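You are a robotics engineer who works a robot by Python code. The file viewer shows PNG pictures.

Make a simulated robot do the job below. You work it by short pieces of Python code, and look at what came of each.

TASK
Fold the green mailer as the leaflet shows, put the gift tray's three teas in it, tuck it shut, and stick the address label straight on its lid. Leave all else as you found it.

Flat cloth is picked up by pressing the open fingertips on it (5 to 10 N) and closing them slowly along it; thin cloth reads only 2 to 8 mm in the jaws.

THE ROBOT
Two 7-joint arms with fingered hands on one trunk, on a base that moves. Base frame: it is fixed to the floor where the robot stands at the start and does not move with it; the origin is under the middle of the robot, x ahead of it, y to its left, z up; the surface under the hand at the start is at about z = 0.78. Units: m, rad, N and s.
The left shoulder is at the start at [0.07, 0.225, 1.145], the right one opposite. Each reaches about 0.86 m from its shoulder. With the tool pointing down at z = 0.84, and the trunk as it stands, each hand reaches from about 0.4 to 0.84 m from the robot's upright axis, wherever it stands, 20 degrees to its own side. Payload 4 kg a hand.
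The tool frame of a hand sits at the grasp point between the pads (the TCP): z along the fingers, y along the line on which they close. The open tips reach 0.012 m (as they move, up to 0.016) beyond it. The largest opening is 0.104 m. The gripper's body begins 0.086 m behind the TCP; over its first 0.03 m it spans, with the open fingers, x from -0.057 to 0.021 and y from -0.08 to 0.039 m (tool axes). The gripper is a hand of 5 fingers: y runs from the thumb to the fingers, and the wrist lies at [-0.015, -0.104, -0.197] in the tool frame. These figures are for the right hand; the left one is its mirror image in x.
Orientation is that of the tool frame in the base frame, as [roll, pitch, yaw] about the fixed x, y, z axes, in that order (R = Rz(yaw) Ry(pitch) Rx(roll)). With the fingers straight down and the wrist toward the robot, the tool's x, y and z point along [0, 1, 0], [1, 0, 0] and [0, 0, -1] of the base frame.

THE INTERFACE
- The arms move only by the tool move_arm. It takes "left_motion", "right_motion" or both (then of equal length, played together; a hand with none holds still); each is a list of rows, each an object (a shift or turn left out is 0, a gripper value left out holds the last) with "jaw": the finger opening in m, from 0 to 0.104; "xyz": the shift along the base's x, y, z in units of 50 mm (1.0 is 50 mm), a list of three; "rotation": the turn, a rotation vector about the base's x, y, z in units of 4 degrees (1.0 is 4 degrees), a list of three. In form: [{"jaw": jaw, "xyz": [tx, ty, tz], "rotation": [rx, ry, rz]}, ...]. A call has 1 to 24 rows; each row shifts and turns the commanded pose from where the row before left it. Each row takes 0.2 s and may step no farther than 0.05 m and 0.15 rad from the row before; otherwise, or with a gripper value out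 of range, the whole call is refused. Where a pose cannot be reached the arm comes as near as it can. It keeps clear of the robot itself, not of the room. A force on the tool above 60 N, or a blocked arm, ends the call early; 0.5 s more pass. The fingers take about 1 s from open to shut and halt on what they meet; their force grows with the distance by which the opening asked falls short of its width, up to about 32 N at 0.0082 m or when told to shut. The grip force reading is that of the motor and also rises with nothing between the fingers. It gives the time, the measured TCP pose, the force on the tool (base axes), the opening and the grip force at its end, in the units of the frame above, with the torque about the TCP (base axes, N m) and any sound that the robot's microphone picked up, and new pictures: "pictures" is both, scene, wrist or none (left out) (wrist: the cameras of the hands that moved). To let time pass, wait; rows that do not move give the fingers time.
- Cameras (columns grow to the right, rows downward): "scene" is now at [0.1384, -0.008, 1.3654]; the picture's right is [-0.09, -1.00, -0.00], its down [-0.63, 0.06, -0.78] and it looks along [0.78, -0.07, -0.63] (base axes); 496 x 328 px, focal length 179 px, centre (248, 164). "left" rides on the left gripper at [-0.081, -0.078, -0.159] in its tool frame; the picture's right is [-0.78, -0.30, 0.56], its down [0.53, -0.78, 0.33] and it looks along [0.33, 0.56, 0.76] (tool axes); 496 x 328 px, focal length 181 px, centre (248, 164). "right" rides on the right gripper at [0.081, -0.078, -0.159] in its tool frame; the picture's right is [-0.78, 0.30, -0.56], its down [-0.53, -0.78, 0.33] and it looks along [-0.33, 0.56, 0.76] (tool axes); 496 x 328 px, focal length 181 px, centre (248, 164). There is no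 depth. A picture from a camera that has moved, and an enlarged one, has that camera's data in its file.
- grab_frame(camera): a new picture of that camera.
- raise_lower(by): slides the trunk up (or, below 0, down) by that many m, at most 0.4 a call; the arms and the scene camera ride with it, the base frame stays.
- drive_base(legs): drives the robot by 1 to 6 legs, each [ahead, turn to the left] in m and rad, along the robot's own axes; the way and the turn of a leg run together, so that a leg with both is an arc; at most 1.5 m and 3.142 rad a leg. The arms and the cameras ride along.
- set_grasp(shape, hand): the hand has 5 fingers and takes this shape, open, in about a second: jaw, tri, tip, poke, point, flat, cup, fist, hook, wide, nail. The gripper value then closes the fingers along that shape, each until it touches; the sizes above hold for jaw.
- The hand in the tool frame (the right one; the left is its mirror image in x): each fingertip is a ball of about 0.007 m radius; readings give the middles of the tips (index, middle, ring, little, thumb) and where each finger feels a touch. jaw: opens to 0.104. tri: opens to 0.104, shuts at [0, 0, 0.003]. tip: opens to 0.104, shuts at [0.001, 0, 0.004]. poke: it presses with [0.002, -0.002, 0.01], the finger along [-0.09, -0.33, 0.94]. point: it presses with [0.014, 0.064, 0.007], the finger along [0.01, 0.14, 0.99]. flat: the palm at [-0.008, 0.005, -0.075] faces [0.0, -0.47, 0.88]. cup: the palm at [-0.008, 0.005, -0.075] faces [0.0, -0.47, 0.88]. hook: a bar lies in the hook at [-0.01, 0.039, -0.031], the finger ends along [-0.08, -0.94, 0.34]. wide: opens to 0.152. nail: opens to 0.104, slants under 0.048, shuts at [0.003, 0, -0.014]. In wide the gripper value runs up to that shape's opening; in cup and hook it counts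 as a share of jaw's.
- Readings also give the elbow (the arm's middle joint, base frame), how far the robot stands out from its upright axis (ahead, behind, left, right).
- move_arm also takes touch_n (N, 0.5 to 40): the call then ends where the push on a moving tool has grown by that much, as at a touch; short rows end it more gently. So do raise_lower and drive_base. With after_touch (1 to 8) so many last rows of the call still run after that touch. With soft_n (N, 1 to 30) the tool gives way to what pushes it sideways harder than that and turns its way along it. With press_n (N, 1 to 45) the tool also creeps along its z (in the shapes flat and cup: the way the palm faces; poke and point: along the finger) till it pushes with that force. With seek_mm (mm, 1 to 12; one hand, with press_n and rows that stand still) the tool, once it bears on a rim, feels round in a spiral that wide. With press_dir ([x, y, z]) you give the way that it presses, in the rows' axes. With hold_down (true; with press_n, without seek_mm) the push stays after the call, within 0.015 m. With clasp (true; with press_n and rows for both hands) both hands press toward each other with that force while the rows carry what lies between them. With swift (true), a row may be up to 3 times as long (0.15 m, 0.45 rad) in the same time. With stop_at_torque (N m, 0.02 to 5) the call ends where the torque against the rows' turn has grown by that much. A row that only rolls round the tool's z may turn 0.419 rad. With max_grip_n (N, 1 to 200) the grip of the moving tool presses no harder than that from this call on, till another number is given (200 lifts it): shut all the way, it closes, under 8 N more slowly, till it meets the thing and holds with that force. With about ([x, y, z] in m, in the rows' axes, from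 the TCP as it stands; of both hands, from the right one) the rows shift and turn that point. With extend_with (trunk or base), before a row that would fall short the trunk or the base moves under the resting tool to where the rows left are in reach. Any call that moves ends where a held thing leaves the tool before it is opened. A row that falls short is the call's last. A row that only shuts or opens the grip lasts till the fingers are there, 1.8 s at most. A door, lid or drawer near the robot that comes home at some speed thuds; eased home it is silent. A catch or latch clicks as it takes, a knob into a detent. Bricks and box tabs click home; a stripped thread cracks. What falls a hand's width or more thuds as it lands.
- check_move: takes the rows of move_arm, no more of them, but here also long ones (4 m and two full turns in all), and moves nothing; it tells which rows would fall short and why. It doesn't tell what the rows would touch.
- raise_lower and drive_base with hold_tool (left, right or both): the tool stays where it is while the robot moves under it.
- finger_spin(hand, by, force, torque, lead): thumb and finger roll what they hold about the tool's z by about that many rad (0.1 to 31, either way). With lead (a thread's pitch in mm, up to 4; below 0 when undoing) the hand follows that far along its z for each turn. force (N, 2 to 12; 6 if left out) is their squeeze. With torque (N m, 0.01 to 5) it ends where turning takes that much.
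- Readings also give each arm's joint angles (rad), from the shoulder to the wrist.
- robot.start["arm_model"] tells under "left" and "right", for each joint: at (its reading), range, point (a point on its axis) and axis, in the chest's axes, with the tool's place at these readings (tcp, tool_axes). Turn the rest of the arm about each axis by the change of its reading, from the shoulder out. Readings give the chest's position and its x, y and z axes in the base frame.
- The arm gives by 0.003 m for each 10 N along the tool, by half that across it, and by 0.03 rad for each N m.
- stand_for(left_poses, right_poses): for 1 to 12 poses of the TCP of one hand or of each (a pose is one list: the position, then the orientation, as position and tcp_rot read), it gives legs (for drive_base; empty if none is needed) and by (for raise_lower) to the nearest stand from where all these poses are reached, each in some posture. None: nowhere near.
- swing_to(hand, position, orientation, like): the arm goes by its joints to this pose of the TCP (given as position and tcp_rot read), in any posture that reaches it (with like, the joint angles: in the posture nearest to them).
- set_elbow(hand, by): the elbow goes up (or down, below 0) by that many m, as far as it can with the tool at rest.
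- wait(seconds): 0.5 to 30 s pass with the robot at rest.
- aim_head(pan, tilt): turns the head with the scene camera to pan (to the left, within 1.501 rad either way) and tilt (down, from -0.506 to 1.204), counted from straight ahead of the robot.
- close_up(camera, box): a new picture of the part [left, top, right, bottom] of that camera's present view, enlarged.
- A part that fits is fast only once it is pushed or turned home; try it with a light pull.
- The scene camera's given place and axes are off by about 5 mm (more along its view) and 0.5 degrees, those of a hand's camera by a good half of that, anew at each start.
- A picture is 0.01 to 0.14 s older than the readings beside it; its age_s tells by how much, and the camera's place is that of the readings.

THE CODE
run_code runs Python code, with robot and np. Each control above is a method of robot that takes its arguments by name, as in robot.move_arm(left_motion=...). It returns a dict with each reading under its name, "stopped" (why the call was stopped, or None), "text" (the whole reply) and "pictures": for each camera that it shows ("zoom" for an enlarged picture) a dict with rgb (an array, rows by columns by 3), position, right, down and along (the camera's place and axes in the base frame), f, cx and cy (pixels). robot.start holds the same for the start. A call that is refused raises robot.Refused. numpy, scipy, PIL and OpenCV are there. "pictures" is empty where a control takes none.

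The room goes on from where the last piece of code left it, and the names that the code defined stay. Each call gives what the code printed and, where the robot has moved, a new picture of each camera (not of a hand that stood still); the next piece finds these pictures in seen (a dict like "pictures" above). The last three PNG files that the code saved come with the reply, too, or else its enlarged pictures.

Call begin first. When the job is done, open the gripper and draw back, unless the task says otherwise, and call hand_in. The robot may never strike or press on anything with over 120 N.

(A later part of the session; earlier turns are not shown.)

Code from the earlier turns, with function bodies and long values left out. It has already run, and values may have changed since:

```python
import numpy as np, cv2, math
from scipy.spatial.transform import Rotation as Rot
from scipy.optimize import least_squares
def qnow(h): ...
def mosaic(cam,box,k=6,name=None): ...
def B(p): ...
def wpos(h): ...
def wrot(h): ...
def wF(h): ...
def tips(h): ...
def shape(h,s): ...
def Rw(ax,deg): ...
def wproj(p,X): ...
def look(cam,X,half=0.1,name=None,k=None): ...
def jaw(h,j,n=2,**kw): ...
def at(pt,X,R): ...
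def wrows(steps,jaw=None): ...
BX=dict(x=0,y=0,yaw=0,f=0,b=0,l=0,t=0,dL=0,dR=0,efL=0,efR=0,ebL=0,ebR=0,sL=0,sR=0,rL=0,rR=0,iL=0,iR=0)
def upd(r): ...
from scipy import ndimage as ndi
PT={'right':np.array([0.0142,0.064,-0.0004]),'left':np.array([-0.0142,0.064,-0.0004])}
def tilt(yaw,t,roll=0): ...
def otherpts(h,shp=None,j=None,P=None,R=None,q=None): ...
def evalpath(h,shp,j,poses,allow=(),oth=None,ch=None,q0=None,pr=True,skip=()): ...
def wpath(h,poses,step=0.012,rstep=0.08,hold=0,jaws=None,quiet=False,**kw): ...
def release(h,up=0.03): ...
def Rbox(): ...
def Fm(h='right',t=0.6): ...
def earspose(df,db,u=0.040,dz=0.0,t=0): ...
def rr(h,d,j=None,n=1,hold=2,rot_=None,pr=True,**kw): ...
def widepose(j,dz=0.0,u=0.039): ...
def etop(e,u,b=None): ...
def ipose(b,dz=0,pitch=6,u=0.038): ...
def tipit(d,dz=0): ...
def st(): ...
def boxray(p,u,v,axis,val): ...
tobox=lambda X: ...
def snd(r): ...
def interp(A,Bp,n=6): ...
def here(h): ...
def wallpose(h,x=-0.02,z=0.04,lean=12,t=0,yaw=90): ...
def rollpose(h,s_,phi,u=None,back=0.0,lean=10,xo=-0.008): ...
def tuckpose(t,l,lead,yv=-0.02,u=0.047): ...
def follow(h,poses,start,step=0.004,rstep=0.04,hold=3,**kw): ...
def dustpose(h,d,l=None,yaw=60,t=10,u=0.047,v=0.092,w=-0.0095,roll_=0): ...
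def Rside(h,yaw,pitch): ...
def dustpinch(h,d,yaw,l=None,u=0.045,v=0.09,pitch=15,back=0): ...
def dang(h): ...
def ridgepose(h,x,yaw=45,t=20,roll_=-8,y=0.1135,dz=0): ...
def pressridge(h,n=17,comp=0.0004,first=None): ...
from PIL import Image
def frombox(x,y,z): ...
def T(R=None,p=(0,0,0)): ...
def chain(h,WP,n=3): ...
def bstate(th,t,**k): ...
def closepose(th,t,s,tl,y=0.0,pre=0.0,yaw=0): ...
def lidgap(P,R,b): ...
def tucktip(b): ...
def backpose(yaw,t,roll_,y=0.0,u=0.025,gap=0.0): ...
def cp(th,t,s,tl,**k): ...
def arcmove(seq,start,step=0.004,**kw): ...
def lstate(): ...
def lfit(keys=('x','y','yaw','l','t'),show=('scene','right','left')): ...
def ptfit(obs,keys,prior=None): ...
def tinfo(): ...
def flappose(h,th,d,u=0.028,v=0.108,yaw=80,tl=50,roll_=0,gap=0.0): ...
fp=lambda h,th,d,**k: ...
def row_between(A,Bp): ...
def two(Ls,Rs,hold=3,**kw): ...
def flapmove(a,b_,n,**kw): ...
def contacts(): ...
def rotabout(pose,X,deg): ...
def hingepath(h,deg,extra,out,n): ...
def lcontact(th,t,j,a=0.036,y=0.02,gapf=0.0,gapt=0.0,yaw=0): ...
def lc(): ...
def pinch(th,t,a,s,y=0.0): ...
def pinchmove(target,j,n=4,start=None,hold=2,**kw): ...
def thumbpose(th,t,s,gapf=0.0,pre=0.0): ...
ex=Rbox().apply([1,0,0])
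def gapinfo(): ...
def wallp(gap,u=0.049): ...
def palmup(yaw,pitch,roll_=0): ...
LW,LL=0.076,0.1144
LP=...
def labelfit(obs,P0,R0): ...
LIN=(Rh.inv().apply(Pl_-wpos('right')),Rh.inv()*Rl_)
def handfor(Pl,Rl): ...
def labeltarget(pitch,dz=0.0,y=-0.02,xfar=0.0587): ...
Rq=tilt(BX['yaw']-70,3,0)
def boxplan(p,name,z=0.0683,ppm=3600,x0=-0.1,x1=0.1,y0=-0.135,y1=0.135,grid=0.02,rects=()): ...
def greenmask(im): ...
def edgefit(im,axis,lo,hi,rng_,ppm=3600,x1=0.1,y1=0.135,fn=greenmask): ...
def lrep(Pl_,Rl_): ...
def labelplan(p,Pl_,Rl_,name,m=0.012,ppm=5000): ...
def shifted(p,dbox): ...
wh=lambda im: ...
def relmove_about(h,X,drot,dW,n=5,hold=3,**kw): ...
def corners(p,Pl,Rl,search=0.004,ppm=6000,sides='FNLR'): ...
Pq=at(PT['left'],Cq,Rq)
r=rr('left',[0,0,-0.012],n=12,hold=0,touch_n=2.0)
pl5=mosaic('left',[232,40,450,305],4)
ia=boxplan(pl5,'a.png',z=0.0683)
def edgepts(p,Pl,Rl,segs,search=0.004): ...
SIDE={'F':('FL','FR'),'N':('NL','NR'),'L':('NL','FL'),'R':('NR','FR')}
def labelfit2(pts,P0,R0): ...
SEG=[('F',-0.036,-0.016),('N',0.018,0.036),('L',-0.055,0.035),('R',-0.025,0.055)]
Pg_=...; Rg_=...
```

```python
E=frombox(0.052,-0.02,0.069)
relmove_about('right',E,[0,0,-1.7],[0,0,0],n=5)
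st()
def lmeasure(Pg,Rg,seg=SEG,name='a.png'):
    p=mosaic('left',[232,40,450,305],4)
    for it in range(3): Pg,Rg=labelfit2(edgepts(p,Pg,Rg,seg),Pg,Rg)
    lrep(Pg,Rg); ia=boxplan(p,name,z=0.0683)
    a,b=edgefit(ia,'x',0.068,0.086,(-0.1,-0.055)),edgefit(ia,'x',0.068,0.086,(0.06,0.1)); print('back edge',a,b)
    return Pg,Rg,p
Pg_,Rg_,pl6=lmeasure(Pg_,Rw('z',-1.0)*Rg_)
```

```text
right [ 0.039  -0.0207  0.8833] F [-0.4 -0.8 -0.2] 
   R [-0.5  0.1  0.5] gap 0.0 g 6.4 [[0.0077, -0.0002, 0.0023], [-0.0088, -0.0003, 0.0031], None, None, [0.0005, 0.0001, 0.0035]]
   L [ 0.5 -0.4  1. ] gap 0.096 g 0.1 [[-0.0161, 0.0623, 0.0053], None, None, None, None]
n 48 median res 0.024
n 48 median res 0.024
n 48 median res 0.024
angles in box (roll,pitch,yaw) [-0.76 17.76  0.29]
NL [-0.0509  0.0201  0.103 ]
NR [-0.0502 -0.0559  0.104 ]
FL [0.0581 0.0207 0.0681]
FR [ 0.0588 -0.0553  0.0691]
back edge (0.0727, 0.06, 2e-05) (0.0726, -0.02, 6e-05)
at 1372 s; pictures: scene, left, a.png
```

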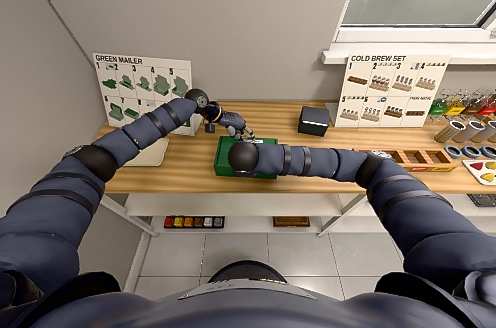

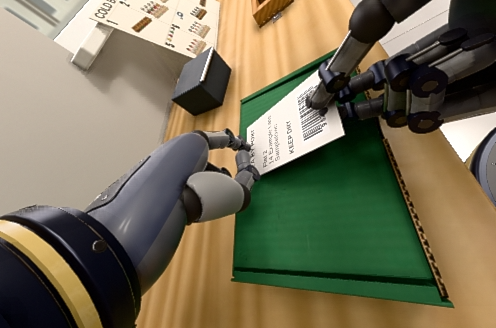

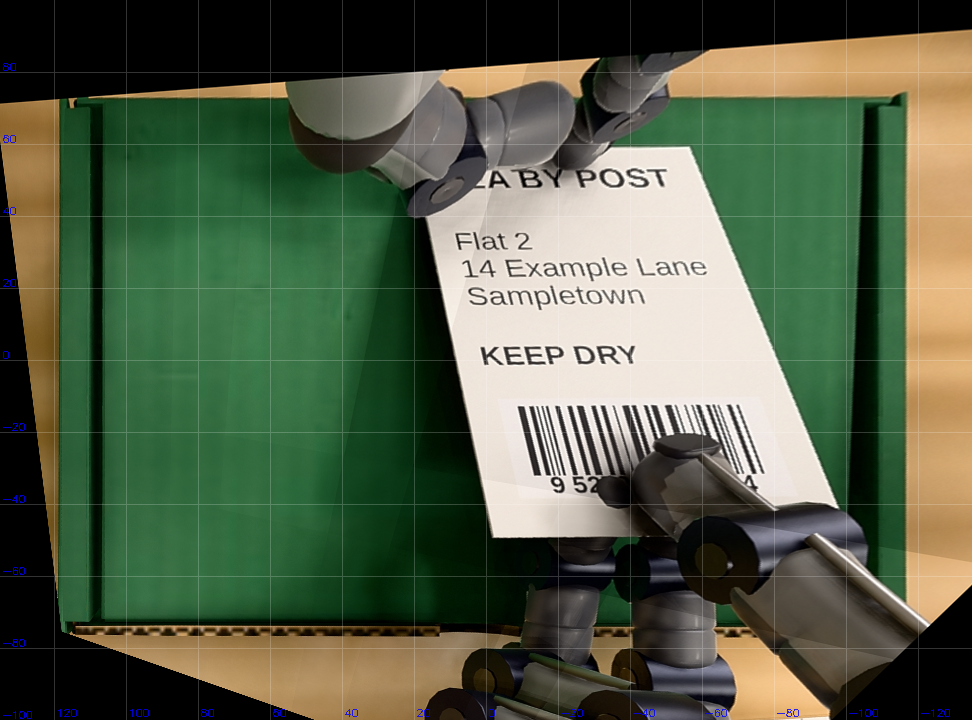

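```python
r=upd(robot.move_arm(left_motion=[{}]*6,press_n=3,press_dir=[0,0,-1],hold_down=True)); snd(r); print(r['stopped'])
st(); print(np.round(tobox(tips('left')[0]),4))
Pg_,Rg_,pl6=lmeasure(Pg_,Rg_)
```

```text
None
   R [-0.4 -0.1 -0.1] gap 0.0 g 6.9 [[0.0074, -0.0001, 0.003], [-0.0086, 0.0002, 0.0035], None, None, [-0.0001, -0.0003, 0.0028]]
   L [0.7 0.2 2.4] gap 0.0 g 0.0 [[-0.0174, 0.064, 0.0047], None, None, None, None]
[ 0.0534 -0.0195  0.075 ]
n 35 median res 0.022
n 48 median res 0.021
n 48 median res 0.019
angles in box (roll,pitch,yaw) [-0.74 17.71  0.2 ]
NL [-0.0504  0.0192  0.105 ]
NR [-0.0498 -0.0568  0.106 ]
FL [0.0586 0.0196 0.0702]
FR [ 0.0592 -0.0564  0.0712]
back edge (0.0748, 0.22, 5e-05) (0.0749, 0.08, 4e-05)
at 1373 s; pictures: scene, left, a.png
```

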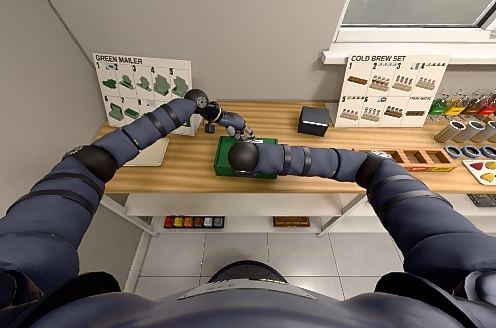

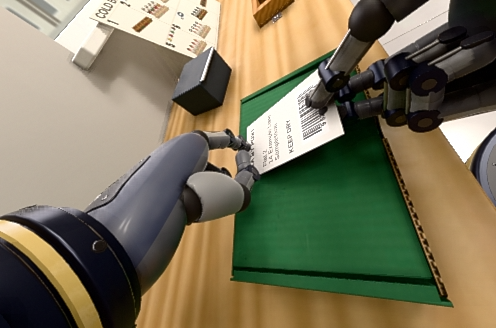

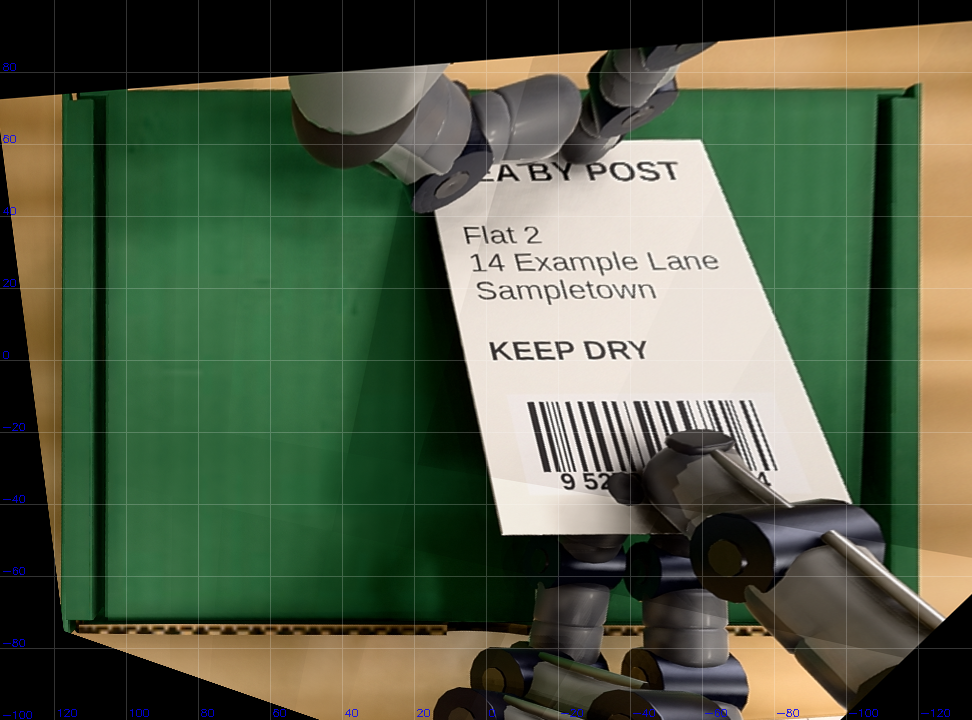

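```python
r=jaw('right',0.008,5); snd(r); print(r['stopped']); st()
Pg_,Rg_,pl6=lmeasure(Pg_-[0,0,0.002],Rg_*Rw('y',-2))
pr5=look('right',frombox(-0.02,-0.02,0.08),0.11,'b.png')
```

```text
None
   R [-0.3 -0.   0. ] gap 0.0062 g 0.0 None
   L [ 0.6 -0.2  2.8] gap 0.0962 g 0.0 [[-0.0168, 0.0645, 0.0055], None, None, None, None]
n 47 median res 0.021
n 48 median res 0.019
n 48 median res 0.020
angles in box (roll,pitch,yaw) [-0.86 15.96  0.26]
NL [-0.0516  0.0191  0.1015]
NR [-0.0509 -0.0569  0.1026]
FL [0.0584 0.0196 0.0701]
FR [ 0.0591 -0.0564  0.0712]
back edge (0.075, 0.18, 4e-05) (0.0749, 0.09, 3e-05)
at 1375 s; pictures: scene, right, left, a.png, b.png
```

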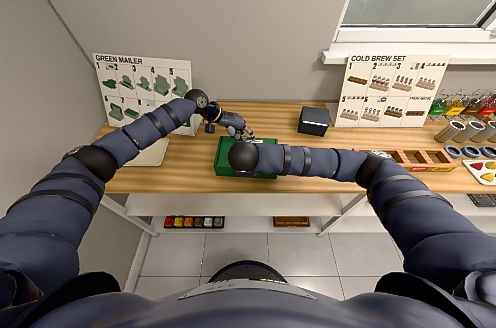

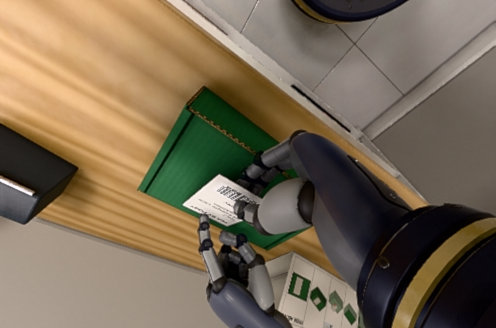

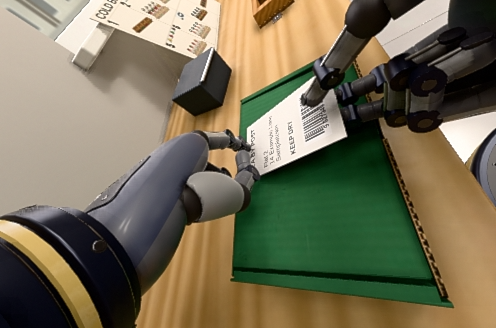

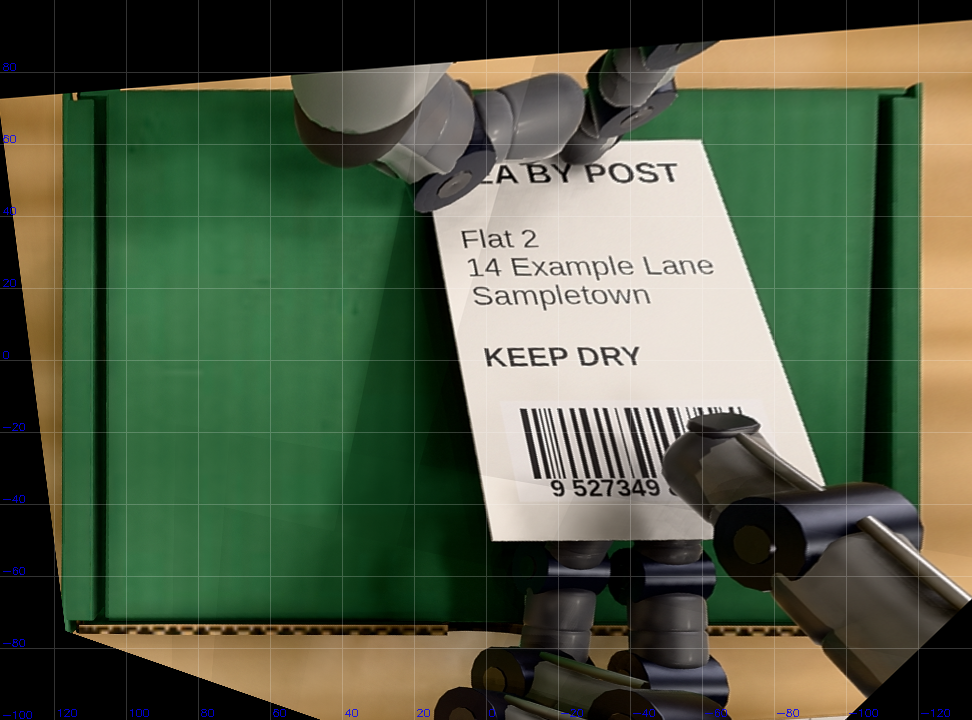

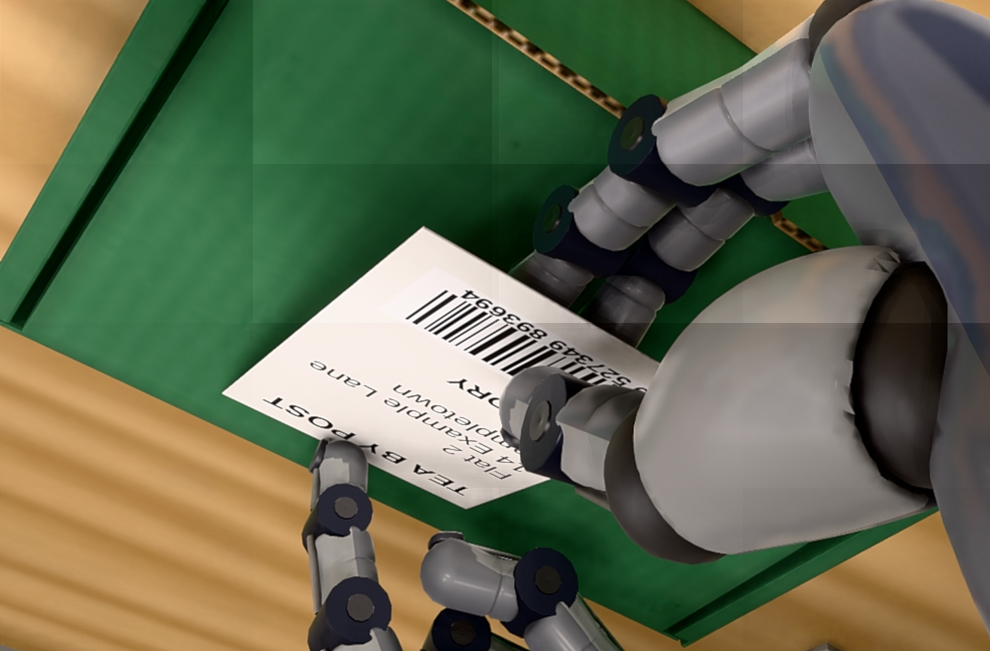

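```python
r=rr('right',-ex*0.008+[0,0,-0.001],n=8,hold=1); snd(r)
Pg_,Rg_,pl6=lmeasure(Pg_,Rg_,name='b.png')
if abs((Rbox().inv()*Rg_).as_euler('xyz',degrees=True)[2])<1.2:
    r=rr('right',-ex*0.018+[0,0,-0.002],n=16,hold=2); snd(r); st()
    Pf,Rf_=labeltarget(-1.5,0.001,xfar=0.0585,y=-0.019)
    Pg_,Rg_,pl6=lmeasure(Pf,Rf_)
    pr5=look('right',frombox(-0.01,-0.02,0.07),0.13,'c.png')
```

```text
right [ 0.0308 -0.018   0.882 ] F [ 0.4 -0.3 -0.4] gap 0.0062 g 0.0 touch None  
n 48 median res 0.025
n 48 median res 0.023
n 48 median res 0.023
angles in box (roll,pitch,yaw) [-0.9  14.22  0.28]
NL [-0.0527  0.019   0.098 ]
NR [-0.052  -0.057   0.0992]
FL [0.0582 0.0195 0.0699]
FR [ 0.0589 -0.0565  0.0711]
back edge (0.0747, 0.15, 4e-05) (0.0747, 0.1, 4e-05)
right [ 0.0135 -0.0171  0.8812] F [-0.4 -0.3 -0.8] gap 0.0075 g 0.0 touch None  
   R [-0.1 -0.1 -0.3] gap 0.0075 g 0.0 None
   L [-0.3  0.7  1.8] gap 0.0962 g 0.1 [[-0.0147, 0.0629, 0.0054], None, None, None, None]
n 48 median res 0.009
n 48 median res 0.010
n 48 median res 0.013
angles in box (roll,pitch,yaw) [-1.01 -1.82  0.51]
NL [-0.0548  0.0212  0.066 ]
NR [-0.0541 -0.0548  0.0673]
FL [0.0596 0.0222 0.0696]
FR [ 0.0602 -0.0538  0.0709]
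back edge (0.0765, 0.08, 1e-05) (0.0766, 0.18, 3e-05)
at 1381 s; pictures: scene, right, b.png, a.png, c.png
```

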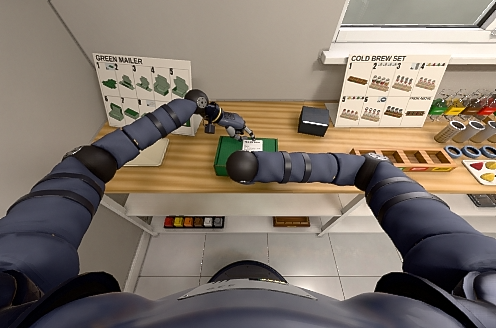

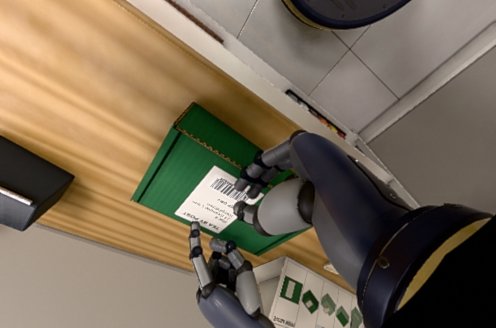

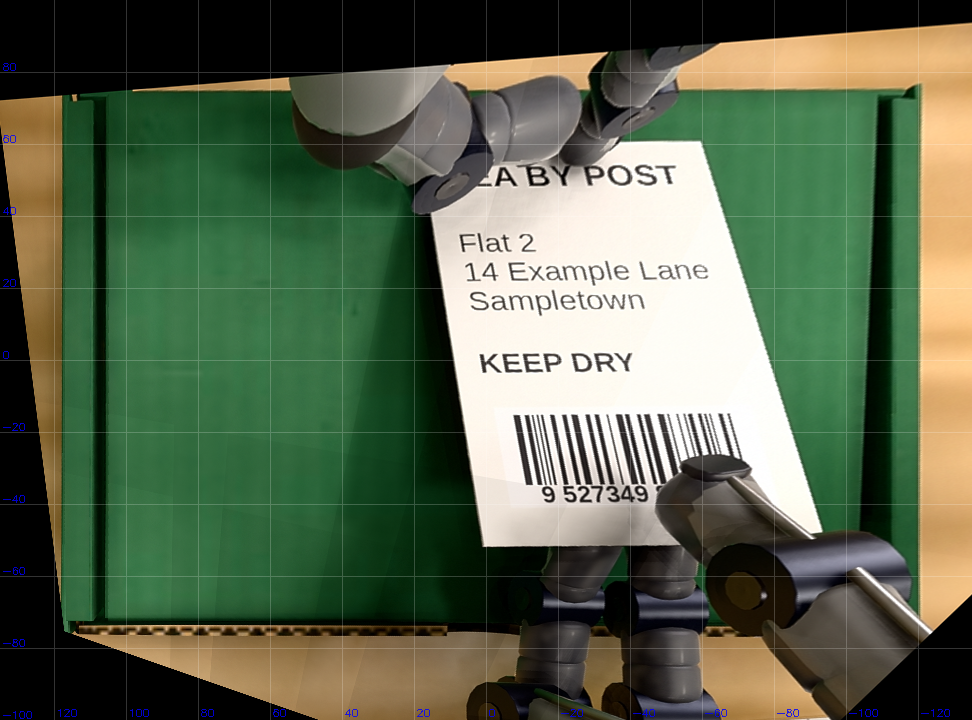

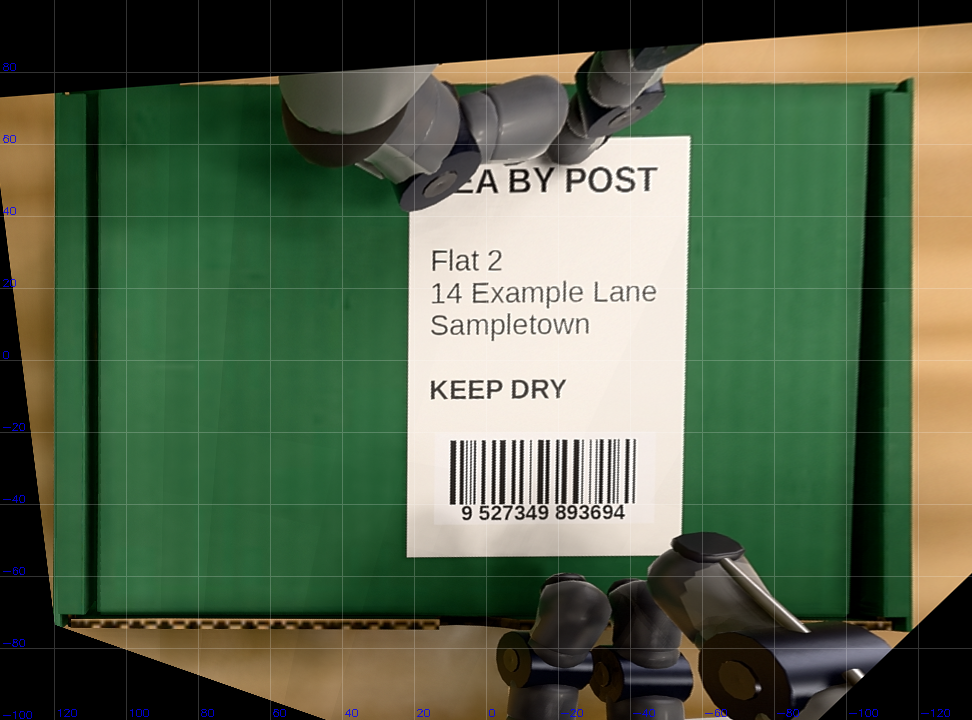

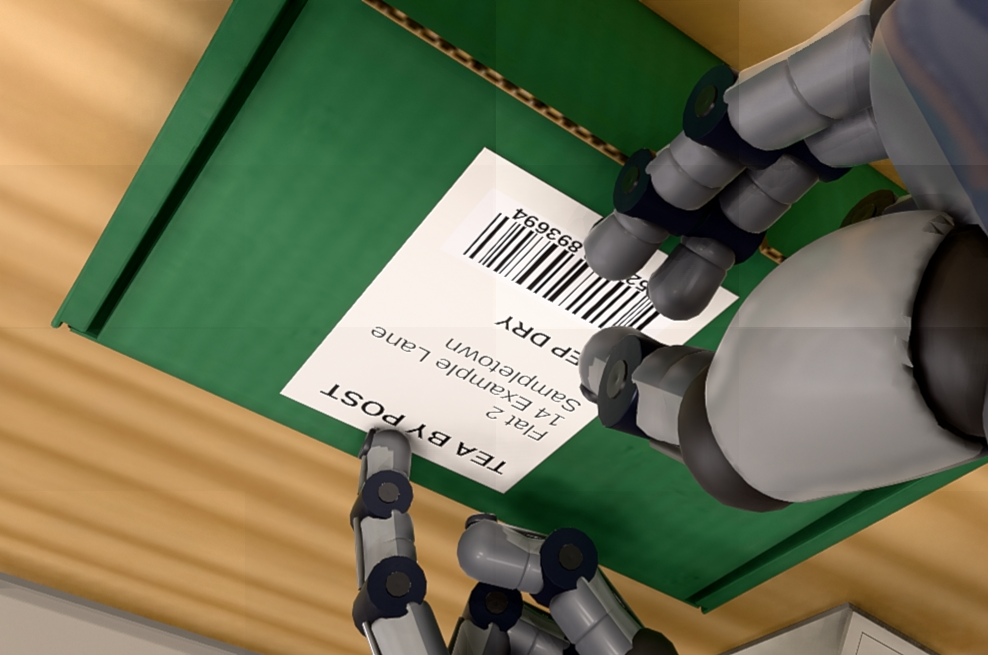

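```python
rr('right',-ex*0.02+[0,0,0.04],n=5,hold=0)
WR=[(np.array([0.03,-0.16,0.97]),palmup(0,25)),(np.array([0.08,-0.25,0.98]),palmup(10,25)),(np.array([0.06,-0.22,0.98]),tilt(55,5,0))]
othL=otherpts('left','point',0.0,wpos('left'),wrot('left'),qnow('left'))
w=evalpath('right','tri',0.008,chain('right',WR,4),oth=othL,pr=False); print(w)
if w>0.012: wpath('right',WR,step=0.02,rstep=0.11,hold=1)
def lidz(x): return 0.0683-(0.074-x)*np.tan(np.radians(1.8))+0.0005
def presspt(x,y,F=8,hold=5,up=0.012):
    C=frombox(x,y,lidz(x)+0.007); P=at(PT['left'],C,Rq)
    wpath('left',[(P+[0,0,up],Rq),(P+[0,0,0.003],Rq)],step=0.012,hold=1,quiet=True)
    r=upd(robot.move_arm(left_motion=[{}]*(hold+4),press_n=F,press_dir=[0,0,-1])); snd(r)
    print((x,y),'tip',np.round(tobox(tips('left')[0]),4),'F',np.round(wF('left'),1),r['stopped'] or '')
    r=rr('left',[0,0,0.018],n=5,hold=0,pr=False); snd(r)
rr('left',[0,0,0.014],n=5,hold=1)
presspt(0.001,-0.019)
Pf,Rf_=labeltarget(-1.8,0.001,xfar=0.058,y=-0.019)
pr6=look('right',frombox(0,-0.01,0.068),0.17,'b.png'); ps6=look('scene',frombox(0,0,0.06),0.15,'c.png'); boxplan(pr6,'a.png',z=0.0665);
```

```text
right [-0.0068 -0.0164  0.9226] F [-0.2 -0.3 -0.1] gap 0.0075 g 0.1 touch None  
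0.025763669784338552
right P [ 0.0611 -0.221   0.9795] F [ 0.4 -0.1 -0.8] touch None q [ 1.05  1.04 -0.92  1.85  1.57 -1.12 -0.28]
left [0.1326 0.0344 0.8634] F [-0.  -0.2  0. ] gap 0.0 g 0.1 touch None  
(0.001, -0.019) tip [ 0.0035 -0.0171  0.0723] F [-0.9  2.1  8.2]
at 1397 s; pictures: scene, right, left, b.png, c.png, a.png
```

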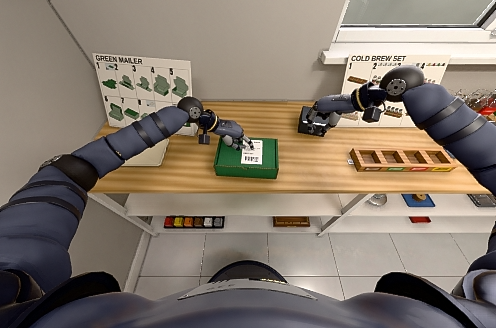

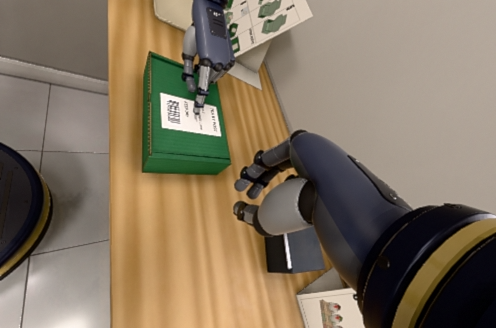

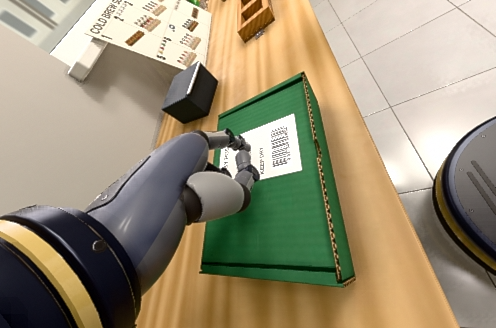

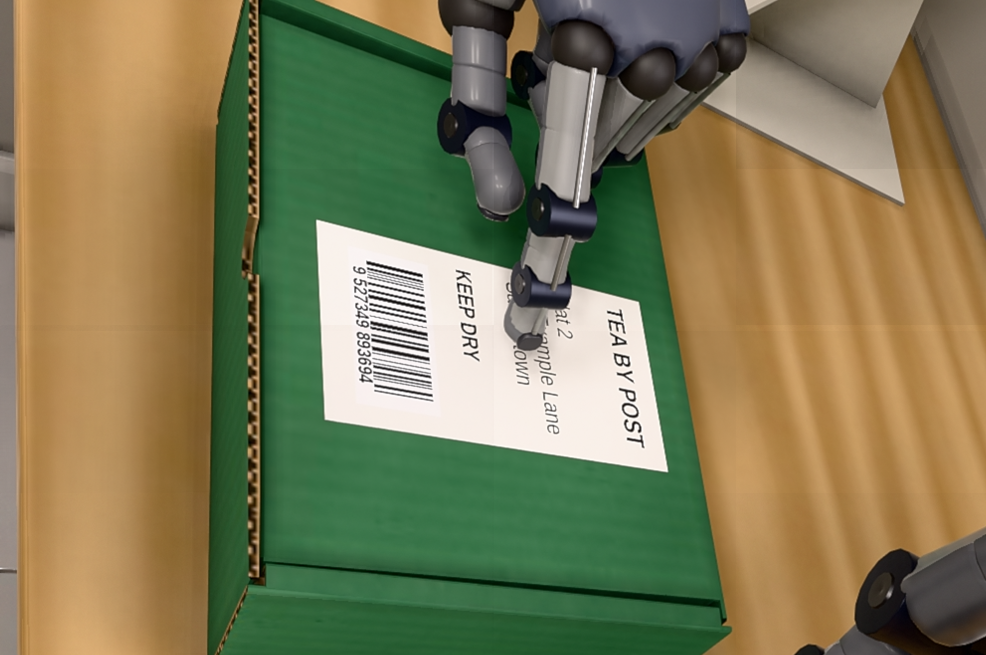

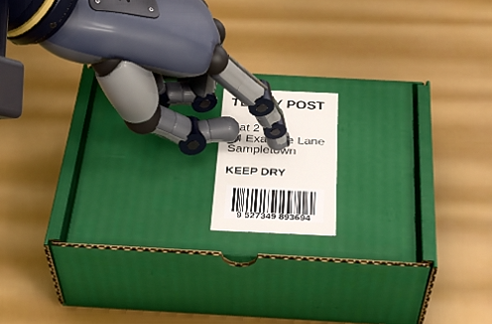

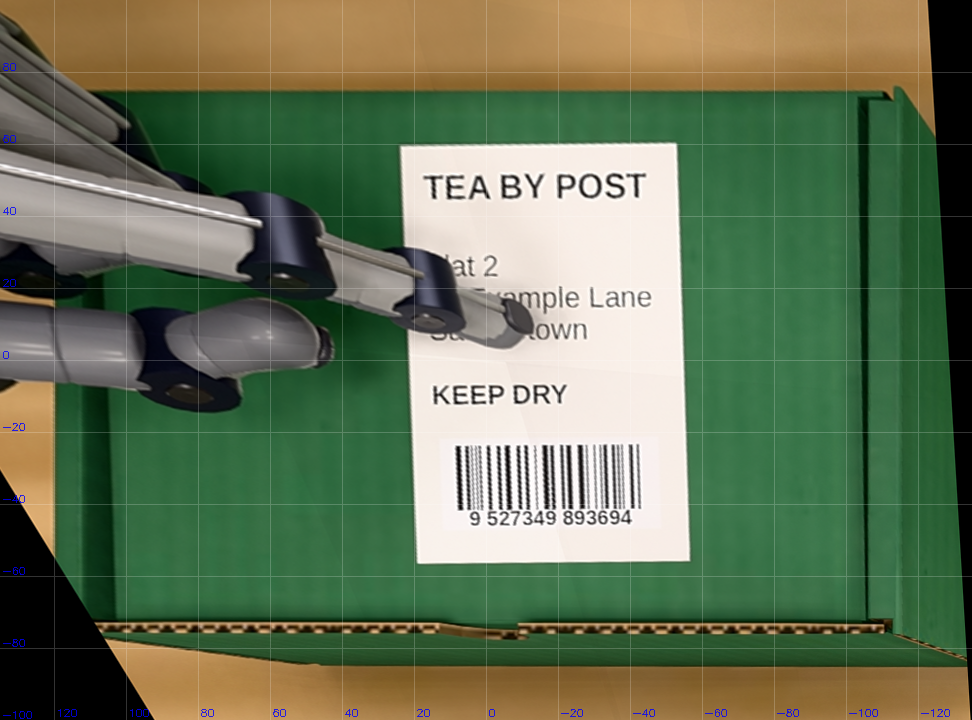

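```python
pts=[(0.025,-0.019),(0.048,-0.019),(0.048,0.009),(0.025,0.009),(0.001,0.009),(-0.023,0.009),(-0.046,0.009),(-0.046,-0.019),(-0.023,-0.019),(-0.023,-0.046),(-0.046,-0.046),(0.001,-0.046),(0.025,-0.046),(0.048,-0.046)]
for x,y in pts: presspt(x-0.0015,y-0.001,F=8,hold=4)
rr('left',[0,0.03,0.06],n=4,hold=2)
pl7=mosaic('left',[245,50,430,275],5); ia=boxplan(pl7,'a.png',z=0.0665); ps7=look('scene',frombox(0,0,0.06),0.15,'c.png')
```

```text
(0.0235, -0.02) tip [ 0.0257 -0.0183  0.0732] F [-0.5  3.6  8.2] 
(0.0465, -0.02) tip [ 0.0493 -0.0186  0.072 ] F [-0.2  1.7  7.3] 
(0.0465, 0.008) tip [0.0478 0.0086 0.0729] F [-0.8  2.3  7.4] 
(0.0235, 0.008) tip [0.0243 0.0086 0.0736] F [-0.5  1.9  7.8] 
(-0.0005, 0.008) tip [-0.0011  0.0075  0.0726] F [0.2 2.  7.6] 
(-0.0245, 0.008) tip [-0.0244  0.0071  0.0714] F [0.5 3.1 7.8] 
(-0.0475, 0.008) tip [-0.0471  0.0095  0.0705] F [-1.8  2.6  8.8] 
(-0.0475, -0.02) tip [-0.0451 -0.0185  0.0698] F [-1.8  2.2  8.7] 
(-0.0245, -0.02) tip [-0.0231 -0.0179  0.0701] F [-0.4  0.5  7.3] 
(-0.0245, -0.047) tip [-0.0255 -0.0465  0.0695] F [-1.6  2.1  6.7] 
(-0.0475, -0.047) tip [-0.0457 -0.0482  0.069 ] F [-0.8  2.3  8.1] 
(-0.0005, -0.047) tip [-0.0021 -0.0475  0.0713] F [-0.5  2.4  7.7] 
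(0.0235, -0.047) tip [ 0.0233 -0.0491  0.0726] F [0.1 1.3 7.4] 
(0.0465, -0.047) tip [ 0.047  -0.0446  0.0718] F [-0.3  2.1  8. ] 
left [0.1237 0.04   0.9252] F [0.4 0.6 0.4] gap 0.0002 g 0.1 touch None
at 1462 s; pictures: scene, left, a.png, c.png
```

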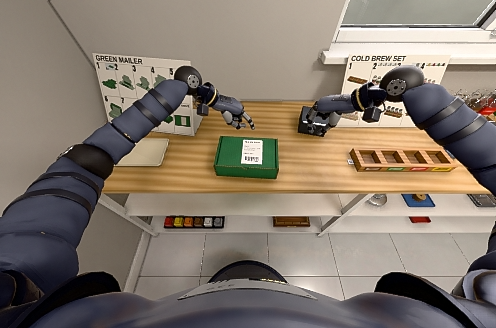

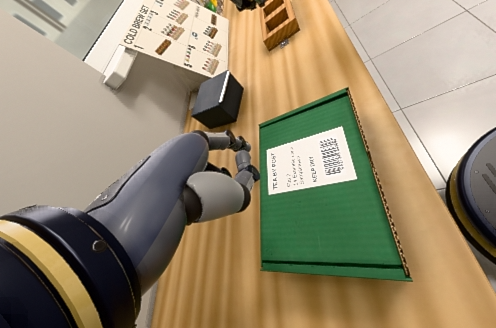

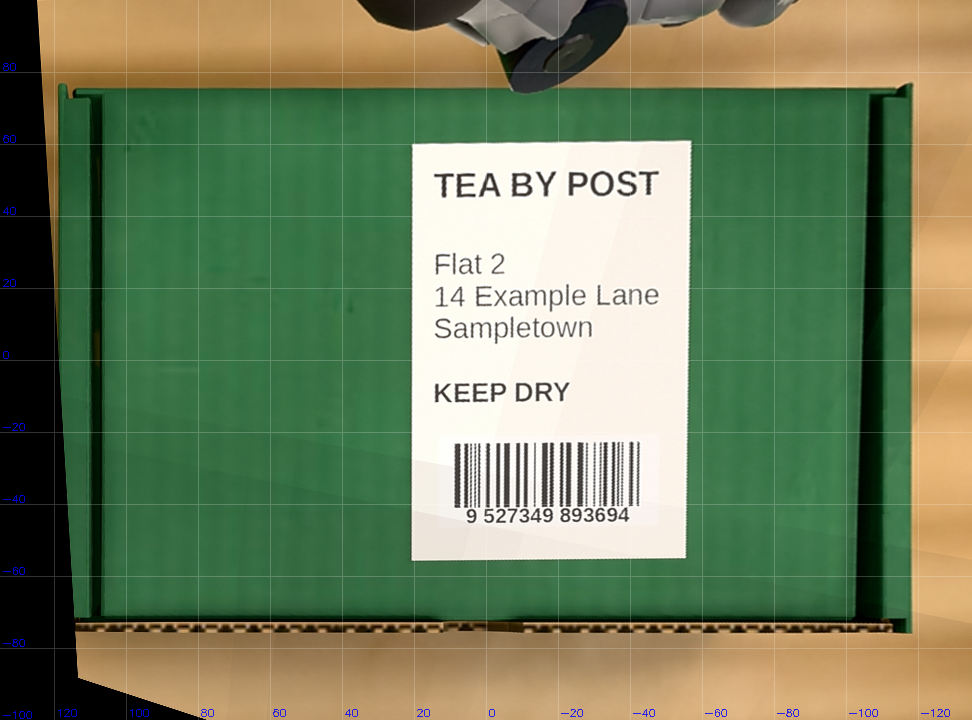

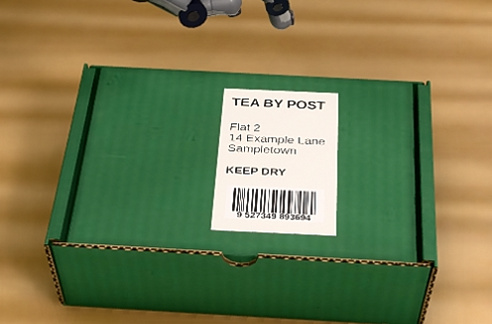

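```python
def labelreport(p,z=0.0665,name=None):
    ia=boxplan(p,name,z=z)
    be=edgefit(ia,'x',0.068,0.086,(-0.1,0.1)); fe=edgefit(ia,'x',0.052,0.067,(-0.05,0.012),fn=wh); ne=edgefit(ia,'x',-0.064,-0.048,(-0.05,0.012),fn=wh)
    le=edgefit(ia,'y',0.008,0.03,(-0.05,0.05),fn=wh); re=edgefit(ia,'y',-0.07,-0.048,(-0.05,0.05),fn=wh); bl=edgefit(ia,'y',0.112,0.128,(-0.06,0.06))
    print('box back',be,'box left',bl,'\nlabel far',fe,'near',ne,'left',le,'right',re,'\nfar gap %.4f left gap %.4f'%(be[0]-fe[0],bl[0]-le[0]))
print('scene before'); labelreport(ps7)
shape('right','point')
Rh2=tilt(BX['yaw']+70,8,0); Ch=frombox(0.0,-0.088,lidz(0)+0.007); Ph2=at(PT['right'],Ch,Rh2)
Pl2=at(PT['left'],frombox(0,-0.045,lidz(0)+0.007),Rq)
w=evalpath('right','point',0.0,chain('right',[(Ph2+[0,0,0.04],Rh2),(Ph2,Rh2)],2),oth=otherpts('left','point',0.0,Pl2,Rq),allow=[('index','l')]); print(w)
```

```text
scene before
box back (0.0752, 0.09, 9e-05) box left (0.1177, -0.14, 5e-05) 
label far (0.0609, 0.71, 0.00016) near (-0.0568, 0.78, 7e-05) left (0.0199, 0.84, 0.0001) right (-0.0566, 0.5, 7e-05) 
far gap 0.0143 left gap 0.0978
[ 0.064 -0.19   0.932] q [ 0.97  0.96 -0.95  1.8   1.55 -1.04 -0.4 ] e 0.0001 ['index-OTHER 73', 'index-rR 81', 'index-sR 82', 'index-iR 83']
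[ 0.066 -0.157  0.886] q [ 0.91  0.87 -0.99  1.73  1.54 -0.97 -0.53] e 0.0001 ['index-OTHER 24', 'index-rR 41', 'index-iR 42', 'index-dR 44']
[ 0.066 -0.157  0.866] q [ 0.88  0.86 -1.    1.71  1.53 -0.94 -0.56] e 0.0000 ['index-OTHER 20', 'index-rR 24', 'index-iR 24', 'index-dR 26']
[ 0.066 -0.157  0.846] q [ 0.85  0.85 -1.01  1.68  1.53 -0.91 -0.59] e 0.0000 ['index-dR 12', 'index-iR 13', 'index-rR 14', 'thumb-sR 19']
0.01184840484390319
at 1464 s; pictures: scene, right
```

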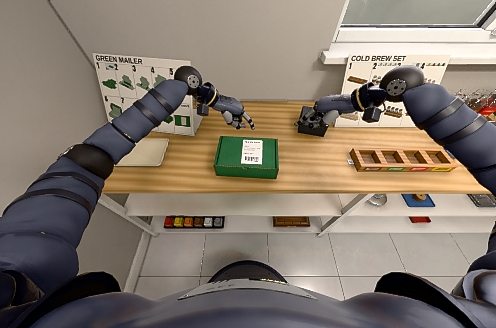

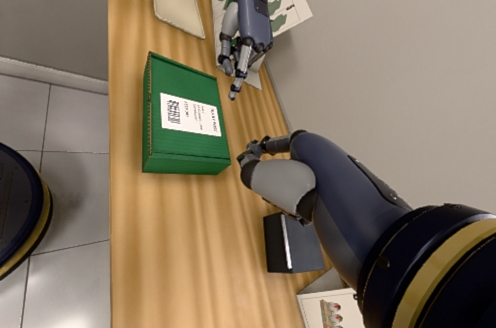

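```python
wpath('right',[(Ph2+[0,0,0.04],Rh2),(Ph2+[0,0,0.003],Rh2)],step=0.012,hold=1)
r=upd(robot.move_arm(right_motion=[{}]*9,press_n=12,press_dir=[0,0,-1],hold_down=True)); snd(r); print(np.round(wF('right'),1),np.round(tobox(tips('right')[0]),4))
ey=Rbox().apply([0,1,0])
def rub(x,y0,y1,F=5):
    P=at(PT['left'],frombox(x,y0,lidz(x)+0.007),Rq)
    wpath('left',[(P+[0,0,0.014],Rq),(P+[0,0,0.003],Rq)],step=0.012,hold=1,quiet=True)
    n=max(3,int(abs(y1-y0)/0.004))
    r=upd(robot.move_arm(left_motion=[{}]*4+wrows([list(ey*(y1-y0)/n)]*n)+[{}],press_n=F,press_dir=[0,0,-1])); snd(r)
    print('rub',x,'end tip',np.round(tobox(tips('left')[0]),4),'F',np.round(wF('left'),1),r['stopped'] or '')
    rr('left',[0,0,0.016],n=5,hold=0,pr=False)
rub(0.0,-0.026,-0.012)
rr('left',[0.02,0.05,0.05],n=4,hold=2)
pl8=mosaic('left',[245,40,440,285],5); labelreport(pl8,name='a.png'); print('before:'); labelreport(pl7)
```

```text
right P [ 0.0671 -0.1546  0.8501] F [-0.  -0.2  0.2] touch None q [ 0.85  0.84 -1.    1.69  1.52 -0.92 -0.58]
[-2.6 -4.5 13.5] [ 0.0016 -0.0847  0.0716]
rub 0.0 end tip [ 0.0045 -0.0126  0.0721] F [-1.2 -0.3  4.9] 
left [0.1034 0.1013 0.9152] F [ 0.1 -0.6 -0.3] gap 0.0002 g 0.3 touch None  
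box back (0.0726, 1.17, 0.00052) box left (0.1183, -0.21, 7e-05) 
label far (0.059, 0.62, 1e-05) near (-0.0574, 0.46, 1e-05) left (0.0206, -0.67, 1e-05) right (-0.0564, -1.28, 2e-05) 
far gap 0.0136 left gap 0.0977
before:
box back (0.0754, -0.01, 7e-05) box left (0.118, 2.29, 0.00044) 
label far (0.0603, 0.65, 3e-05) near (-0.0556, 0.52, 1e-05) left (0.0206, -0.1, 0.0) right (-0.0562, -0.74, 1e-05) 
far gap 0.0151 left gap 0.0974
at 1478 s; pictures: scene, right, left, a.png
```

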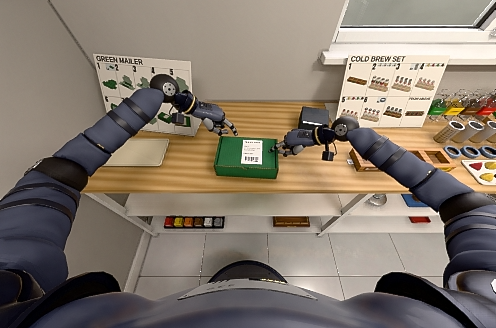

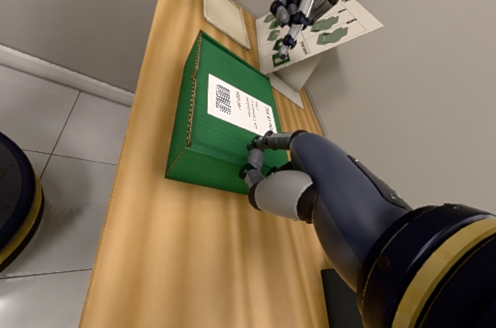

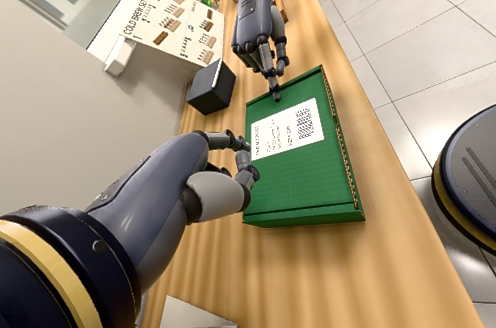

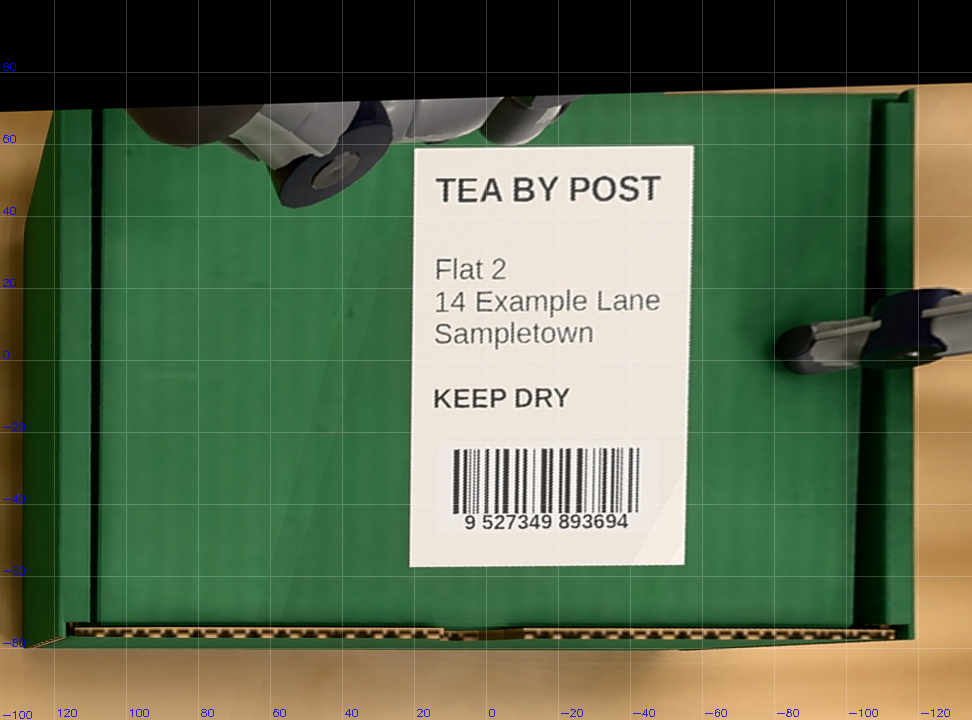

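```python
for x in (0.0,0.024,0.046,-0.024,-0.047): rub(x,-0.046,0.012,F=6)
rr('left',[0.03,0.0,0.03],n=3,hold=0,pr=False)
release('right',0.05)
wpath('left',[(Pq+[0,0.03,0.075],Rq)],step=0.02,hold=2)
wpath('right',[(np.array([0.06,-0.24,0.97]),tilt(50,8,0))],step=0.02,hold=2)
pl8=mosaic('left',[245,40,440,285],5); labelreport(pl8,name='a.png')
ps8=look('scene',frombox(0,0,0.05),0.16,'b.png'); labelreport(ps8)
pr8=look('right',frombox(0,-0.02,0.05),0.17,'c.png')
```

```text
rub 0.0 end tip [-0.0007  0.0074  0.0716] F [-0.1 -2.5  6.4] 
rub 0.024 end tip [0.0252 0.01   0.0746] F [-0.6 -1.3  6.9] 
rub 0.046 end tip [0.0449 0.0111 0.0731] F [-0.4 -2.9  6.6] 
rub -0.024 end tip [-0.0235  0.0098  0.0714] F [ 0.7 -2.4  6.1] 
rub -0.047 end tip [-0.0481  0.0117  0.0705] F [-0.3 -2.3  7.2] 
left P [0.1307 0.0686 0.9308] F [-0.2  0.   0.7] touch None q [ 1.09  0.49 -0.93  1.38  1.46 -1.27 -0.61]
right P [ 0.0602 -0.2403  0.9688] F [ 0.3 -0.3  0.5] touch None q [ 0.93  1.11 -0.84  1.89  1.54 -1.02 -0.26]
box back (0.0744, 0.0, 2e-05) box left (0.1213, -0.13, 3e-05) 
label far (0.0592, 0.75, 3e-05) near (-0.0567, 0.53, 1e-05) left (0.0208, -0.3, 1e-05) right (-0.0561, -0.88, 1e-05) 
far gap 0.0152 left gap 0.1005
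box back (0.0752, 0.14, 0.0001) box left (0.1183, -0.1, 7e-05) 
label far (0.061, 0.67, 0.00015) near (-0.0567, 0.79, 8e-05) left (0.0205, 0.75, 6e-05) right (-0.056, 0.56, 9e-05) 
far gap 0.0142 left gap 0.0978
at 1523 s; pictures: scene, right, left, a.png, b.png, c.png
```

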